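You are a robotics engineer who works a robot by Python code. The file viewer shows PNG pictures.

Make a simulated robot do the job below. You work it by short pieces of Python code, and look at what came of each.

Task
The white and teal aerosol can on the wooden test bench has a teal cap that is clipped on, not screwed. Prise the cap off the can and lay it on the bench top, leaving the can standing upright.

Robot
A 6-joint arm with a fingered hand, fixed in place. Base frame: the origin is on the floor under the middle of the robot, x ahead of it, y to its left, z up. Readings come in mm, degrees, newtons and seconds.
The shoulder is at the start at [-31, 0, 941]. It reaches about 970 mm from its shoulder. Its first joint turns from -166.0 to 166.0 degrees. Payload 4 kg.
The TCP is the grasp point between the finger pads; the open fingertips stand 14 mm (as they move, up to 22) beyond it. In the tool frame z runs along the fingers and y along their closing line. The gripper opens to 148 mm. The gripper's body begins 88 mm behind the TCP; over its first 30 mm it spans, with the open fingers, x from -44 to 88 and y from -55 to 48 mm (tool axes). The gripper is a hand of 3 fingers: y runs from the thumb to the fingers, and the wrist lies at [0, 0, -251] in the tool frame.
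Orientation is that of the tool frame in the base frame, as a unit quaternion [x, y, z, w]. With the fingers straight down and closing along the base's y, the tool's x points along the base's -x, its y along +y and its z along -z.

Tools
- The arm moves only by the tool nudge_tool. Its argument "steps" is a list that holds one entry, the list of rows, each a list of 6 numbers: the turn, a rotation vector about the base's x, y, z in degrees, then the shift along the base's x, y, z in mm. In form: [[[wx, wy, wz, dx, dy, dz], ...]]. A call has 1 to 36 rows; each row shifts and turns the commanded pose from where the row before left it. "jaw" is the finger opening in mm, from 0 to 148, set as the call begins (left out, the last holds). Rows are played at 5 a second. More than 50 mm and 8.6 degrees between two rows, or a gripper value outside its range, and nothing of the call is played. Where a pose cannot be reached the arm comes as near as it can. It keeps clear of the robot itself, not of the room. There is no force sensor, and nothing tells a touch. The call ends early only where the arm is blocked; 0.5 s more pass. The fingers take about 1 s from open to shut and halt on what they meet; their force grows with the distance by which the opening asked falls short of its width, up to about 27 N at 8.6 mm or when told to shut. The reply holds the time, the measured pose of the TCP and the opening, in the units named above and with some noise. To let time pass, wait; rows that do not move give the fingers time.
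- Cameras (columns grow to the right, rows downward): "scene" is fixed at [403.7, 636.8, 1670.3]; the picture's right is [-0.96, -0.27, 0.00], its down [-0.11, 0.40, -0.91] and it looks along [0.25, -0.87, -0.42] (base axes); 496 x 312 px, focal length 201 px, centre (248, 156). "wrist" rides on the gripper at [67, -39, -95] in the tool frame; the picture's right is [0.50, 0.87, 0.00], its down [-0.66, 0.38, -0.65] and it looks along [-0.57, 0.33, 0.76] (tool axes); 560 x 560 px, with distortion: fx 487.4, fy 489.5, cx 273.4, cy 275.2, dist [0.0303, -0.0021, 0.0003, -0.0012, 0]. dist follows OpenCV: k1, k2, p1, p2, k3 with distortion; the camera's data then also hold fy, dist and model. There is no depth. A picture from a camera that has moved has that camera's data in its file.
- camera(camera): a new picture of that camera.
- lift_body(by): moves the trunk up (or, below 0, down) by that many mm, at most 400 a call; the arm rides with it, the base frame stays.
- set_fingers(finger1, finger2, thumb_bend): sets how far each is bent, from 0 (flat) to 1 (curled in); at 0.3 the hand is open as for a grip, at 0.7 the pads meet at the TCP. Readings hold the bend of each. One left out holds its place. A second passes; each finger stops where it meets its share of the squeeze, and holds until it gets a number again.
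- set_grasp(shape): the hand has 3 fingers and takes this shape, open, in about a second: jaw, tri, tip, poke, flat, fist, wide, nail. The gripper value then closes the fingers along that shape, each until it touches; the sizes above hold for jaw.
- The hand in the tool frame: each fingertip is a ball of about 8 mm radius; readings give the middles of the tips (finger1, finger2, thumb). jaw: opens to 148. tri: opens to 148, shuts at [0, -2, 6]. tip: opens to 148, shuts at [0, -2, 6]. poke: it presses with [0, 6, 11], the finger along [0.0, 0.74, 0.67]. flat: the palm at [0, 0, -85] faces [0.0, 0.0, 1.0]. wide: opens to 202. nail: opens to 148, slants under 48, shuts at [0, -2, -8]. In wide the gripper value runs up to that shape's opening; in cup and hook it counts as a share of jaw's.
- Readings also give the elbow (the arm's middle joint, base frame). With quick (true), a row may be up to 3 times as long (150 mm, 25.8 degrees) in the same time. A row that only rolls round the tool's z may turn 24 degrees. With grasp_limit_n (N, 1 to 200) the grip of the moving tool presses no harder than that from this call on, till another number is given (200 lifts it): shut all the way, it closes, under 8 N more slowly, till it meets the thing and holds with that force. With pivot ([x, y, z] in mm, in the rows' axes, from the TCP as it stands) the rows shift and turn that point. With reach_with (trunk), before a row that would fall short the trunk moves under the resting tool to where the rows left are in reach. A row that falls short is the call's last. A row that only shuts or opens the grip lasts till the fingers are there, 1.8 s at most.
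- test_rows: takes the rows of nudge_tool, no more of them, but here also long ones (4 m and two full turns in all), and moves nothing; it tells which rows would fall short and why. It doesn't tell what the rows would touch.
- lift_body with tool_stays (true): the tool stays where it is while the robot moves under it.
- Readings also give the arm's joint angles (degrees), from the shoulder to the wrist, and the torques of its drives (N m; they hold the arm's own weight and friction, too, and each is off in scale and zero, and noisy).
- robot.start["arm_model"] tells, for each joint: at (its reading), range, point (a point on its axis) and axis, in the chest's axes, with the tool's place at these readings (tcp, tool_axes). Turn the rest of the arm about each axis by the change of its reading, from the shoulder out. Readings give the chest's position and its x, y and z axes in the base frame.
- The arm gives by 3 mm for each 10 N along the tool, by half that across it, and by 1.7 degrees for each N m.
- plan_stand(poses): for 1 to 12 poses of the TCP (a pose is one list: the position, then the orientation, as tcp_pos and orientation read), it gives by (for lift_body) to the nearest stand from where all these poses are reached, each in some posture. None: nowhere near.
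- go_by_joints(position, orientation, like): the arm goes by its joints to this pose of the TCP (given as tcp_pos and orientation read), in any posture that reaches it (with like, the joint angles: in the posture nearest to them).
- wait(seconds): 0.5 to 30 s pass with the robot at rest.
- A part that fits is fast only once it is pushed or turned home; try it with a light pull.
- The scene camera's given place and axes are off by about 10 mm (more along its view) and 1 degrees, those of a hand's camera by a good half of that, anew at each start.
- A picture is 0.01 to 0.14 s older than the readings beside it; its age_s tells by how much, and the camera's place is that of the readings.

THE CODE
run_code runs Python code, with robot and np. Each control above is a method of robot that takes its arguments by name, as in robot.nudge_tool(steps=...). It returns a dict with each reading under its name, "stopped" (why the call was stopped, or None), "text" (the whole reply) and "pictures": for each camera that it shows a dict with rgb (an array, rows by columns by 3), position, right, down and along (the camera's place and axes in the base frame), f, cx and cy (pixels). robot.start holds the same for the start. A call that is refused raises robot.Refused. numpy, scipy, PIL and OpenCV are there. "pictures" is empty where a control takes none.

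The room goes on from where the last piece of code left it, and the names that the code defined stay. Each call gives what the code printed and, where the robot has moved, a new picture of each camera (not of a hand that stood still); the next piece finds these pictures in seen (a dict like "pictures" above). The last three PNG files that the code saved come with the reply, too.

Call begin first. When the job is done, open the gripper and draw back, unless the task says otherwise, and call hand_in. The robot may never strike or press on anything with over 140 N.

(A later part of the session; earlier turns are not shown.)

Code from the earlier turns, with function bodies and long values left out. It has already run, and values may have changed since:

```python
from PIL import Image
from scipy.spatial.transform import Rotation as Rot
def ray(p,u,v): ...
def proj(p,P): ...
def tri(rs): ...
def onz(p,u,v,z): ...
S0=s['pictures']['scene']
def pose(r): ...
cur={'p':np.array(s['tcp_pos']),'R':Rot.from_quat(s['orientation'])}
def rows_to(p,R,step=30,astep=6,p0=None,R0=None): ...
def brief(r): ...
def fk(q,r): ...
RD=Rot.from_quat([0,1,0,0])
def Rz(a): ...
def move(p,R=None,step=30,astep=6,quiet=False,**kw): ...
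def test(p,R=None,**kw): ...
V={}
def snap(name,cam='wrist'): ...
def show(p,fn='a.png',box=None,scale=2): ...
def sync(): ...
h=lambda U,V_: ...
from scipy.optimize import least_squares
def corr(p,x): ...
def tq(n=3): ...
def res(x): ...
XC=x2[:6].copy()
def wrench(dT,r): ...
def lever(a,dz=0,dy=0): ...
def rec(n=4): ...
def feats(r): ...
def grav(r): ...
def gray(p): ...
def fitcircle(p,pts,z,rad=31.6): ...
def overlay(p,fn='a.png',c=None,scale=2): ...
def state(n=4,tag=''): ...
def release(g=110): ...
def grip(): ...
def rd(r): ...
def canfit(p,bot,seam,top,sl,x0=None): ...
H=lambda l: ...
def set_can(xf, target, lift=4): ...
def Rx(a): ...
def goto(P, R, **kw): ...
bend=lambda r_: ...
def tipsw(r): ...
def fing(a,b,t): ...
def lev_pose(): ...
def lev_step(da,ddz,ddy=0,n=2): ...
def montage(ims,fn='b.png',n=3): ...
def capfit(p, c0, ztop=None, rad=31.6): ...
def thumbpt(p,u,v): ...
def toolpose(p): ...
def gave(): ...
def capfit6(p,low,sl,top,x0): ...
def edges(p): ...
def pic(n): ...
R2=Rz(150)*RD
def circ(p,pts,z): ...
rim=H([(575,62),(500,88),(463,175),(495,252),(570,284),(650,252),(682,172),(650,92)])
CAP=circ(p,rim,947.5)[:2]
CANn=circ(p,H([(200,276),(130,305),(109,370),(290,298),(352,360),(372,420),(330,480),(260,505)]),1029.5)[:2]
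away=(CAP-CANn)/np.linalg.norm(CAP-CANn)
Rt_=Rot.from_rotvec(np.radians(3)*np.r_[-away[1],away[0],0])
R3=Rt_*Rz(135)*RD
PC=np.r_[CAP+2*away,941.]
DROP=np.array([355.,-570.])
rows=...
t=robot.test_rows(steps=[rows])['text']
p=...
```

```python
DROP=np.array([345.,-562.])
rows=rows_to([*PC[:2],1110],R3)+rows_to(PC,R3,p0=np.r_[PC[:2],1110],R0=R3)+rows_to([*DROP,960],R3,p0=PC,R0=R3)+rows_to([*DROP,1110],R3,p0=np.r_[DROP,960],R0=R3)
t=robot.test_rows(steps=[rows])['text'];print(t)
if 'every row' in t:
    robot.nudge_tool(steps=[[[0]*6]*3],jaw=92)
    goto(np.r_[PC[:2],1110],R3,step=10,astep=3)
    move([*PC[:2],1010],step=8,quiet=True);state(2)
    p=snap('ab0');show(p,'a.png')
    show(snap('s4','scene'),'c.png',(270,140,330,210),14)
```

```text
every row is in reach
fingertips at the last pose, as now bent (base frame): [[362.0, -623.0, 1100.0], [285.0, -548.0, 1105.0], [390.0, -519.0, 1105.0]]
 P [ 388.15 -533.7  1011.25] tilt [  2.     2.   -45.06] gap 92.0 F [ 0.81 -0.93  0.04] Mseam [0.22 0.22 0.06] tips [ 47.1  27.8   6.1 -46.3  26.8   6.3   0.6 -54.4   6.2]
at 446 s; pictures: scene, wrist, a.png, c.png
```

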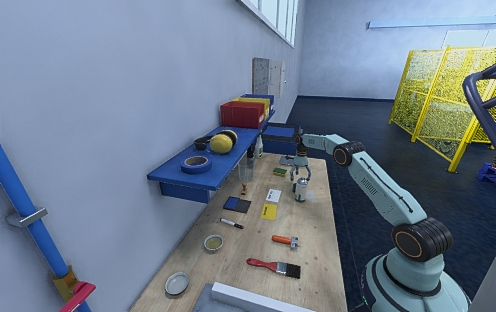

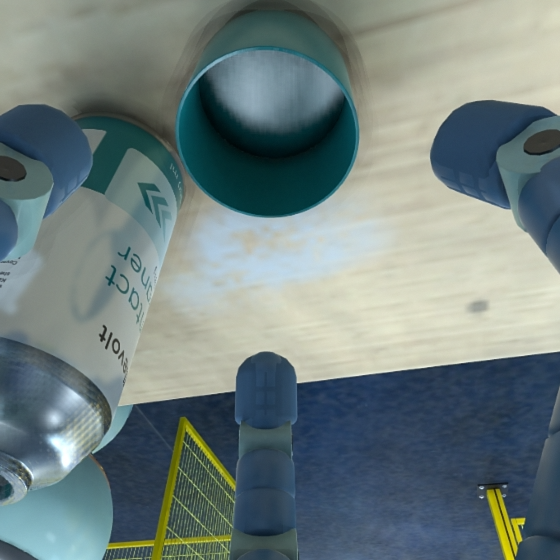

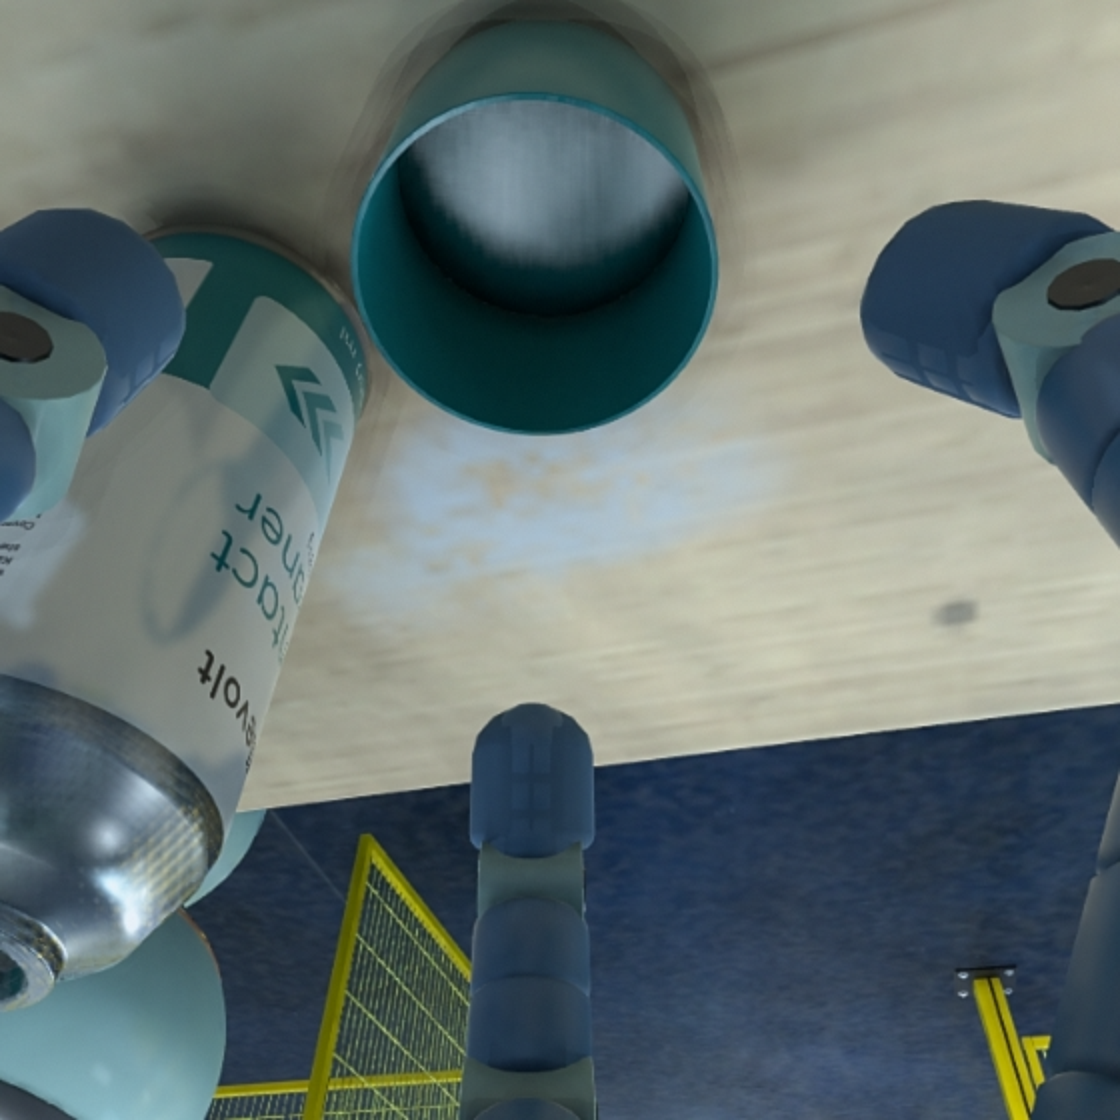

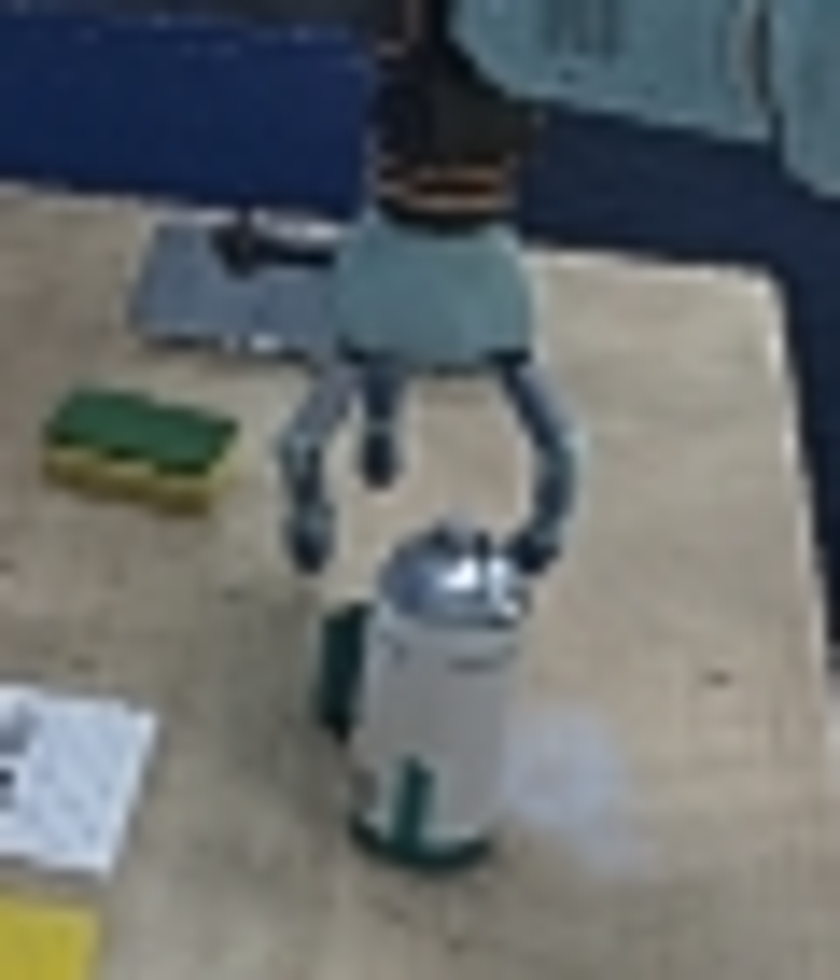

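```python
c=circ(V['ab0'],H([(535,92),(420,130),(352,265),(400,372),(540,435),(665,385),(718,265),(660,140)]),947.5);print(c)
CAP=(CAP+c[:2])/2;PC=np.r_[CAP+1.5*away,938.]
ims=[]
for z in (980,960,948,938):
    move([*PC[:2],z],step=5,quiet=True);w,Ms=state(2)
    if abs(w[2])>2.5: print('contact?');break
pic('ac0')
if abs(w[2])<=2.5:
    robot.nudge_tool(steps=[[[0]*6]*4],jaw=76)
    robot.nudge_tool(steps=[[[0]*6]*10],jaw=50,grasp_limit_n=4)
    robot.nudge_tool(steps=[[[0]*6]*4],jaw=50,grasp_limit_n=7);state(2)
pic('ac1');montage(ims,n=2)
```

```text
[ 387.72 -530.25   31.34]
 P [ 389.6 -531.4  982.1] tilt [  2.     2.   -45.06] gap 92.0 F [-0.41  1.09 -0.03] Mseam [-0.2  -0.08 -0.03] tips [ 47.1  27.8   6.1 -46.3  26.8   6.3   0.6 -54.4   6.2]
 P [ 386.8 -533.4  959.6] tilt [  2.12   1.88 -45.06] gap 92.0 F [ 0.37 -0.47 -0.24] Mseam [0.13 0.05 0.02] tips [ 47.1  27.8   6.1 -46.3  26.8   6.3   0.6 -54.4   6.2]
 P [ 386.8  -532.7   949.15] tilt [  2.12   1.88 -45.06] gap 92.0 F [ 0.94 -0.9  -0.32] Mseam [0.21 0.18 0.04] tips [ 47.1  27.8   6.1 -46.3  26.8   6.3   0.6 -54.4   6.2]
 P [ 387.  -531.6  939.4] tilt [  2.12   1.88 -45.06] gap 92.0 F [ 1.49 -1.98 -0.32] Mseam [0.34 0.27 0.1 ] tips [ 47.1  27.8   6.1 -46.3  26.8   6.3   0.6 -54.4   6.2]
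 P [ 387.05 -531.6   939.3 ] tilt [  2.12   1.88 -45.06] gap 61.2 F [-0.03  0.36 -0.2 ] Mseam [-0.01  0.01  0.01] tips [ 32.6  19.3   6.2 -34.5  19.5   5.5   0.  -38.7   5.8]
at 460 s; pictures: scene, wrist, b.png
```

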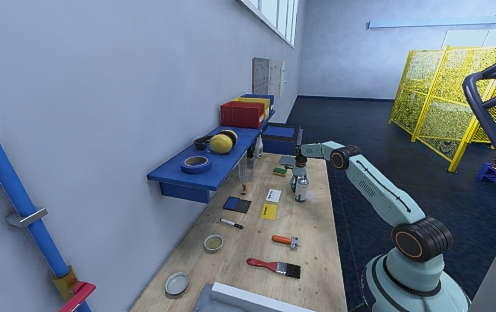

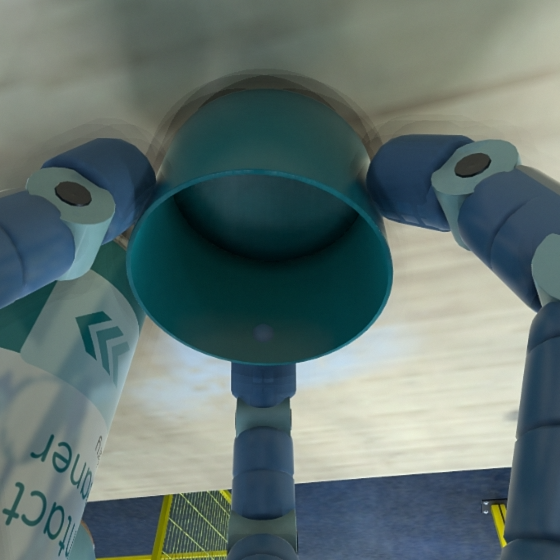

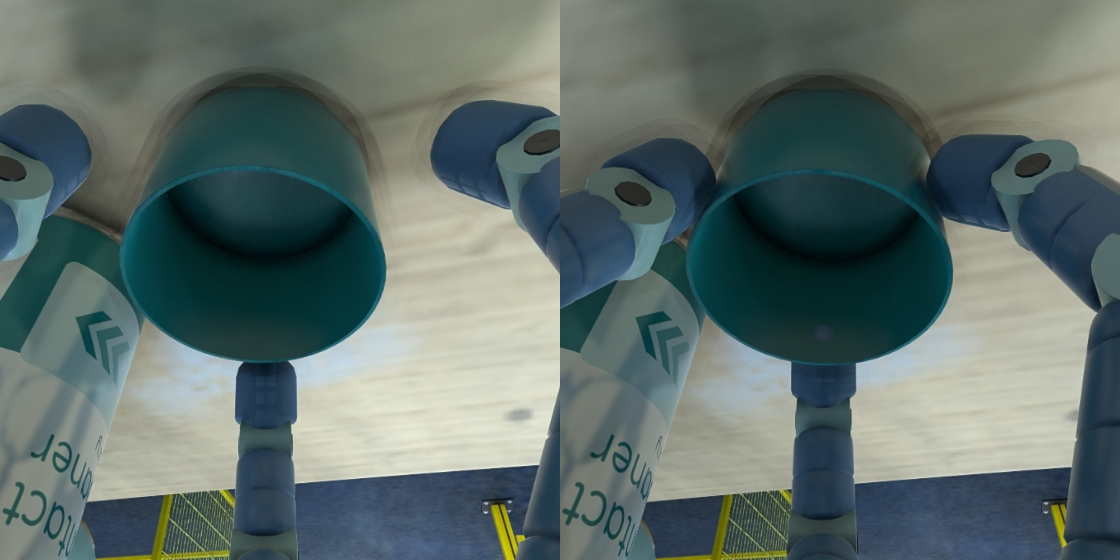

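```python
ims=[]
z0=cur['p'][2]
move(cur['p']+[0,0,35],step=5,quiet=True);pic('ad0')
move([*DROP,z0+35],step=6,quiet=True);pic('ad1')
move([*DROP,z0+6],step=4,quiet=True);w0,_=state(3)
for i in range(10):
    move(cur['p']-[0,0,1.2],step=0.6,quiet=True);w,Ms=state(2)
    if w[2]-w0[2]>1.0: break
pic('ad2');montage(ims,n=2)
```

```text
P [ 344.57 -561.4   944.9 ] tilt [  2.     1.88 -44.91] gap 61.0 F [ 0.75 -0.84 -0.32] Mseam [0.21 0.13 0.1 ] tips [ 33.3  19.3   6.  -34.3  18.5   5.3   0.  -38.7   5.8]
 P [ 345.65 -563.2   942.45] tilt [  2.     1.88 -44.91] gap 60.7 F [ 0.5  -0.61 -0.41] Mseam [0.15 0.09 0.07] tips [ 32.7  18.6   5.2 -34.3  18.5   5.3   0.  -38.7   5.8]
 P [ 345.5 -561.5  941.9] tilt [  2.     1.88 -44.91] gap 60.7 F [ 0.42 -0.27 -0.38] Mseam [0.09 0.07 0.06] tips [ 32.7  18.6   5.2 -34.3  18.5   5.3   0.  -38.7   5.8]
 P [ 346.3 -562.3  941.7] tilt [  2.     1.88 -44.91] gap 60.6 F [ 0.65 -0.77 -0.49] Mseam [0.2  0.08 0.1 ] tips [ 34.1  18.6   6.3 -33.9  19.4   6.4   0.  -38.7   5.8]
 P [ 345.3  -561.2   939.25] tilt [  2.     1.88 -44.91] gap 60.6 F [-0.22  0.02 -0.44] Mseam [ 0.05 -0.05 -0.03] tips [ 32.7  19.    6.2 -33.9  19.4   6.4   0.  -38.7   5.8]
 P [ 345.3 -563.1  938.8] tilt [  2.     1.88 -44.91] gap 60.6 F [ 0.54 -1.05 -0.33] Mseam [0.23 0.11 0.06] tips [ 32.7  19.    6.2 -33.9  19.4   6.4   0.  -38.7   5.8]
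 P [ 344.85 -562.4   938.8 ] tilt [  2.     1.88 -44.91] gap 60.6 F [ 0.85 -1.09  2.42] Mseam [-0.13  0.12  0.11] tips [ 32.7  19.    6.2 -33.9  19.4   6.4   0.  -38.7   5.8]
at 478 s; pictures: scene, wrist, b.png
```

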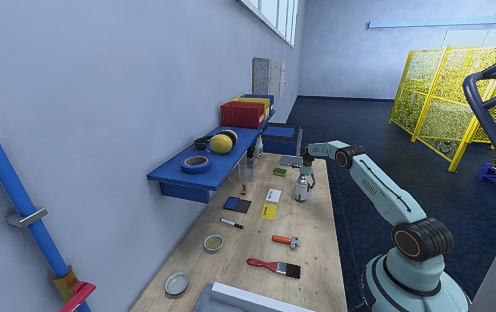

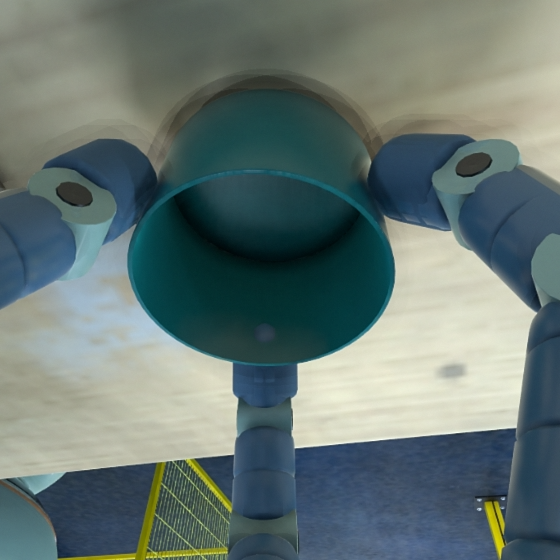

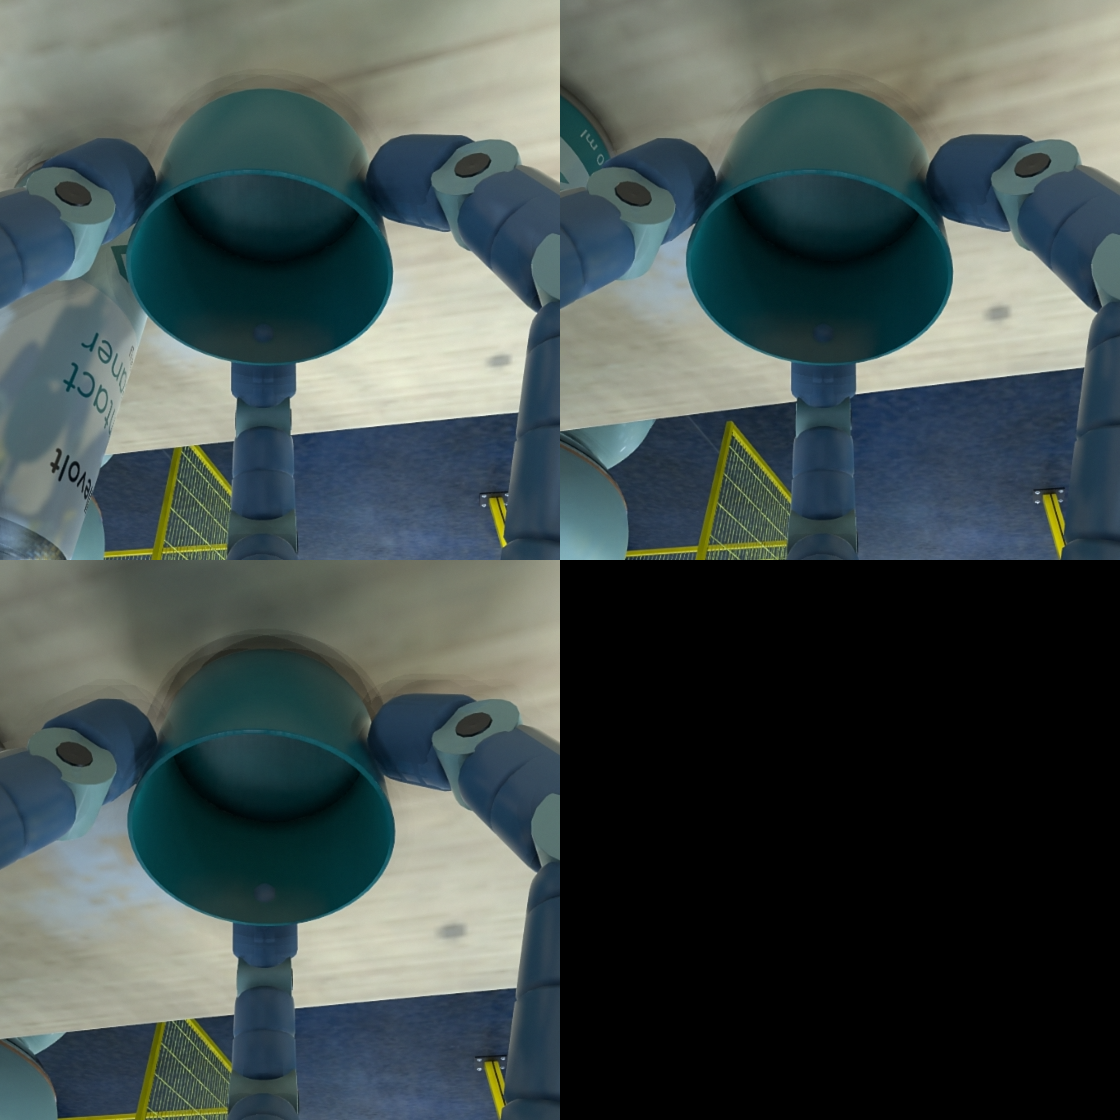

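```python
robot.nudge_tool(steps=[[[0]*6]*4],jaw=50,grasp_limit_n=2)
robot.nudge_tool(steps=[[[0]*6]*5],jaw=72,grasp_limit_n=200)
robot.nudge_tool(steps=[[[0]*6]*4],jaw=92)
move([*DROP,1110],step=12,quiet=True)
move([330,-530,1150],Rz(135)*RD,step=12,quiet=True)
robot.nudge_tool(steps=[[[0]*6]*4],jaw=148)
Rf=Rz(50)*RD
t=test([215,-575,1170],Rf)
if 'every row' in t: move([215,-575,1170],Rf,step=15,astep=5)
robot.wait(seconds=3)
p=snap('fin');show(p,'a.png')
ps=snap('sf','scene')
a=Image.fromarray(S0['rgb']).crop((150,130,360,312)).resize((840,728),Image.BICUBIC);b=Image.fromarray(ps['rgb']).crop((150,130,360,312)).resize((840,728),Image.BICUBIC)
Image.fromarray(np.hstack([np.array(a),np.array(b)])).save('b.png')
```

```text
every row is in reach
fingertips at the last pose, as now bent (base frame): [[138.0, -603.0, 1164.0], [229.0, -494.0, 1164.0], [277.0, -628.0, 1163.0]]
{'time': 493.2, 'stopped': None, 'tcp_pos': [213.8, -578.1, 1170.0], 'orientation': [-0.42, 0.907, 0.001, 0.0], 'finger_gap': 146.9, 'bend': [0.3, 0.3, 0.31], 'joint angles': [70.9, 39.0, 0.0, 51.9, 6.0, 87.2, 149.2], 'joint torques': [2.61, -20.89, 0.36, -7.75, -0.06, 0.07, 0.02]}
at 496 s; pictures: scene, wrist, a.png, b.png
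```

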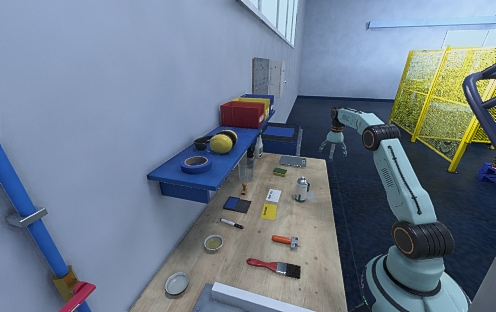

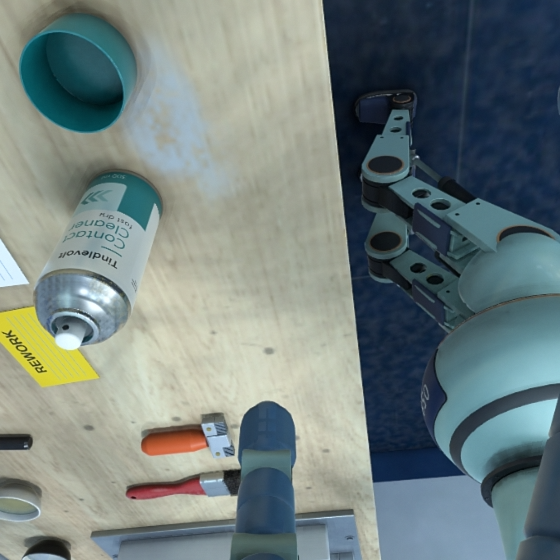

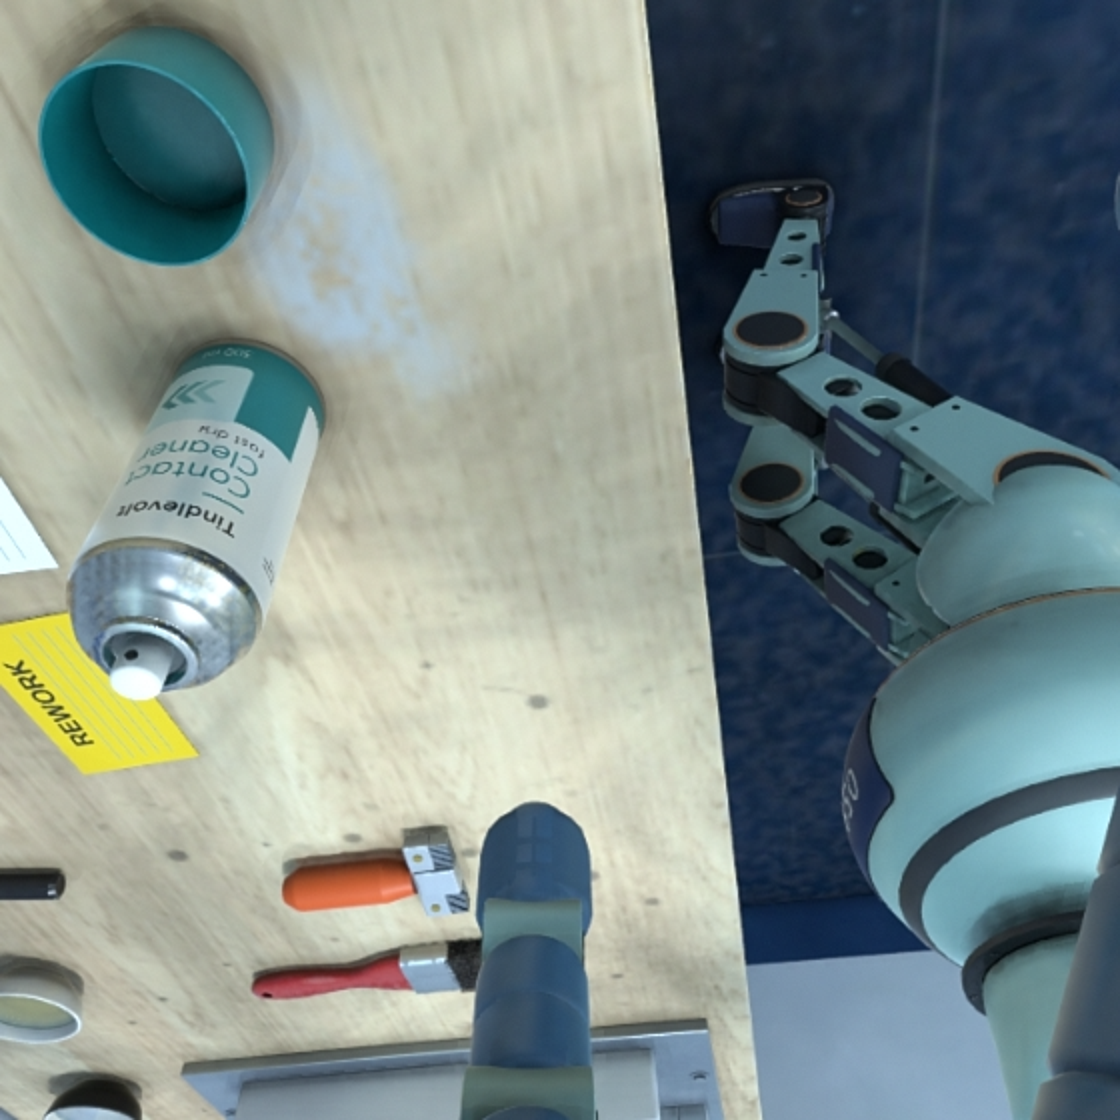

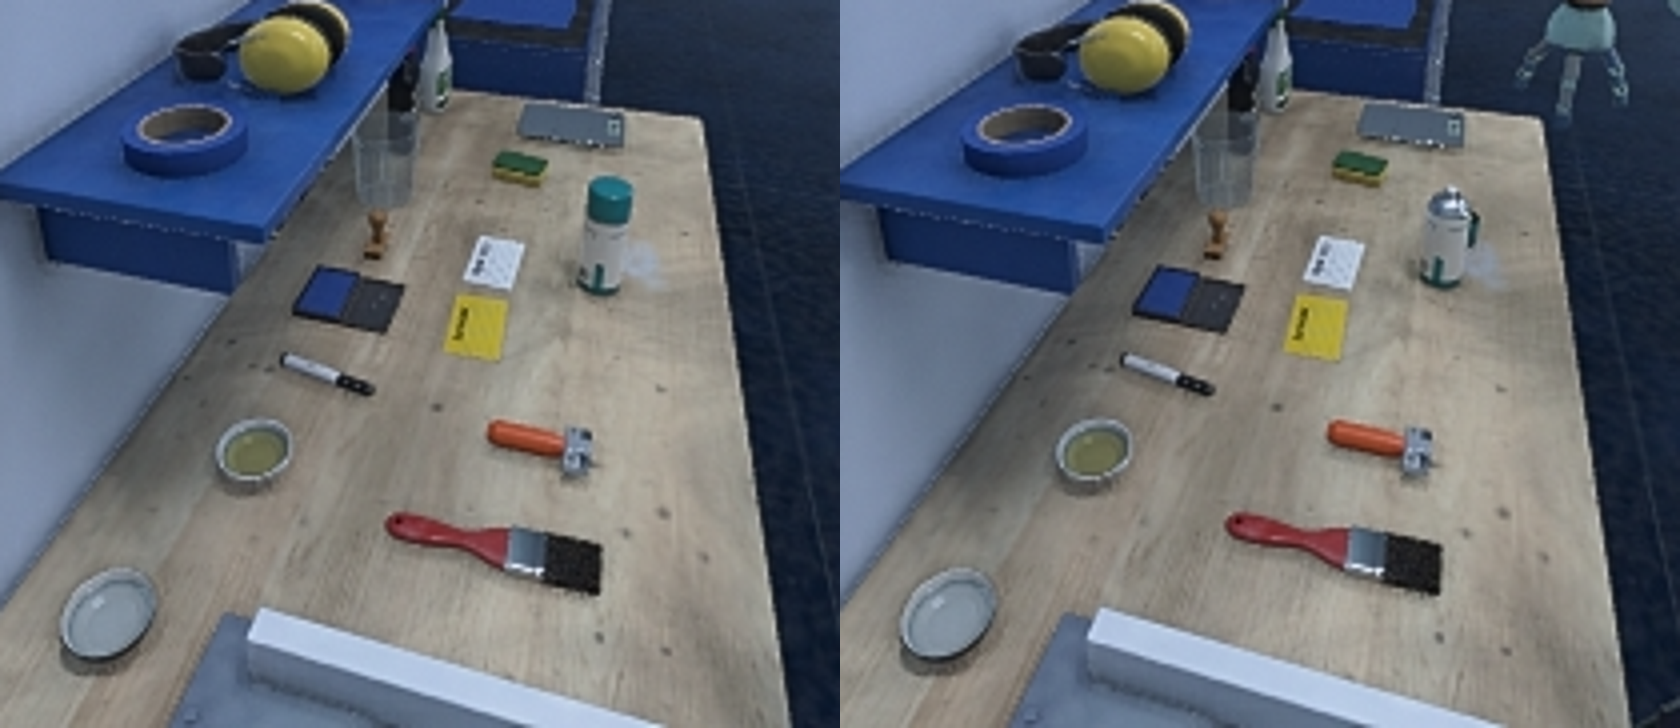

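Request:
hand_in()

```text
Handed in.
```

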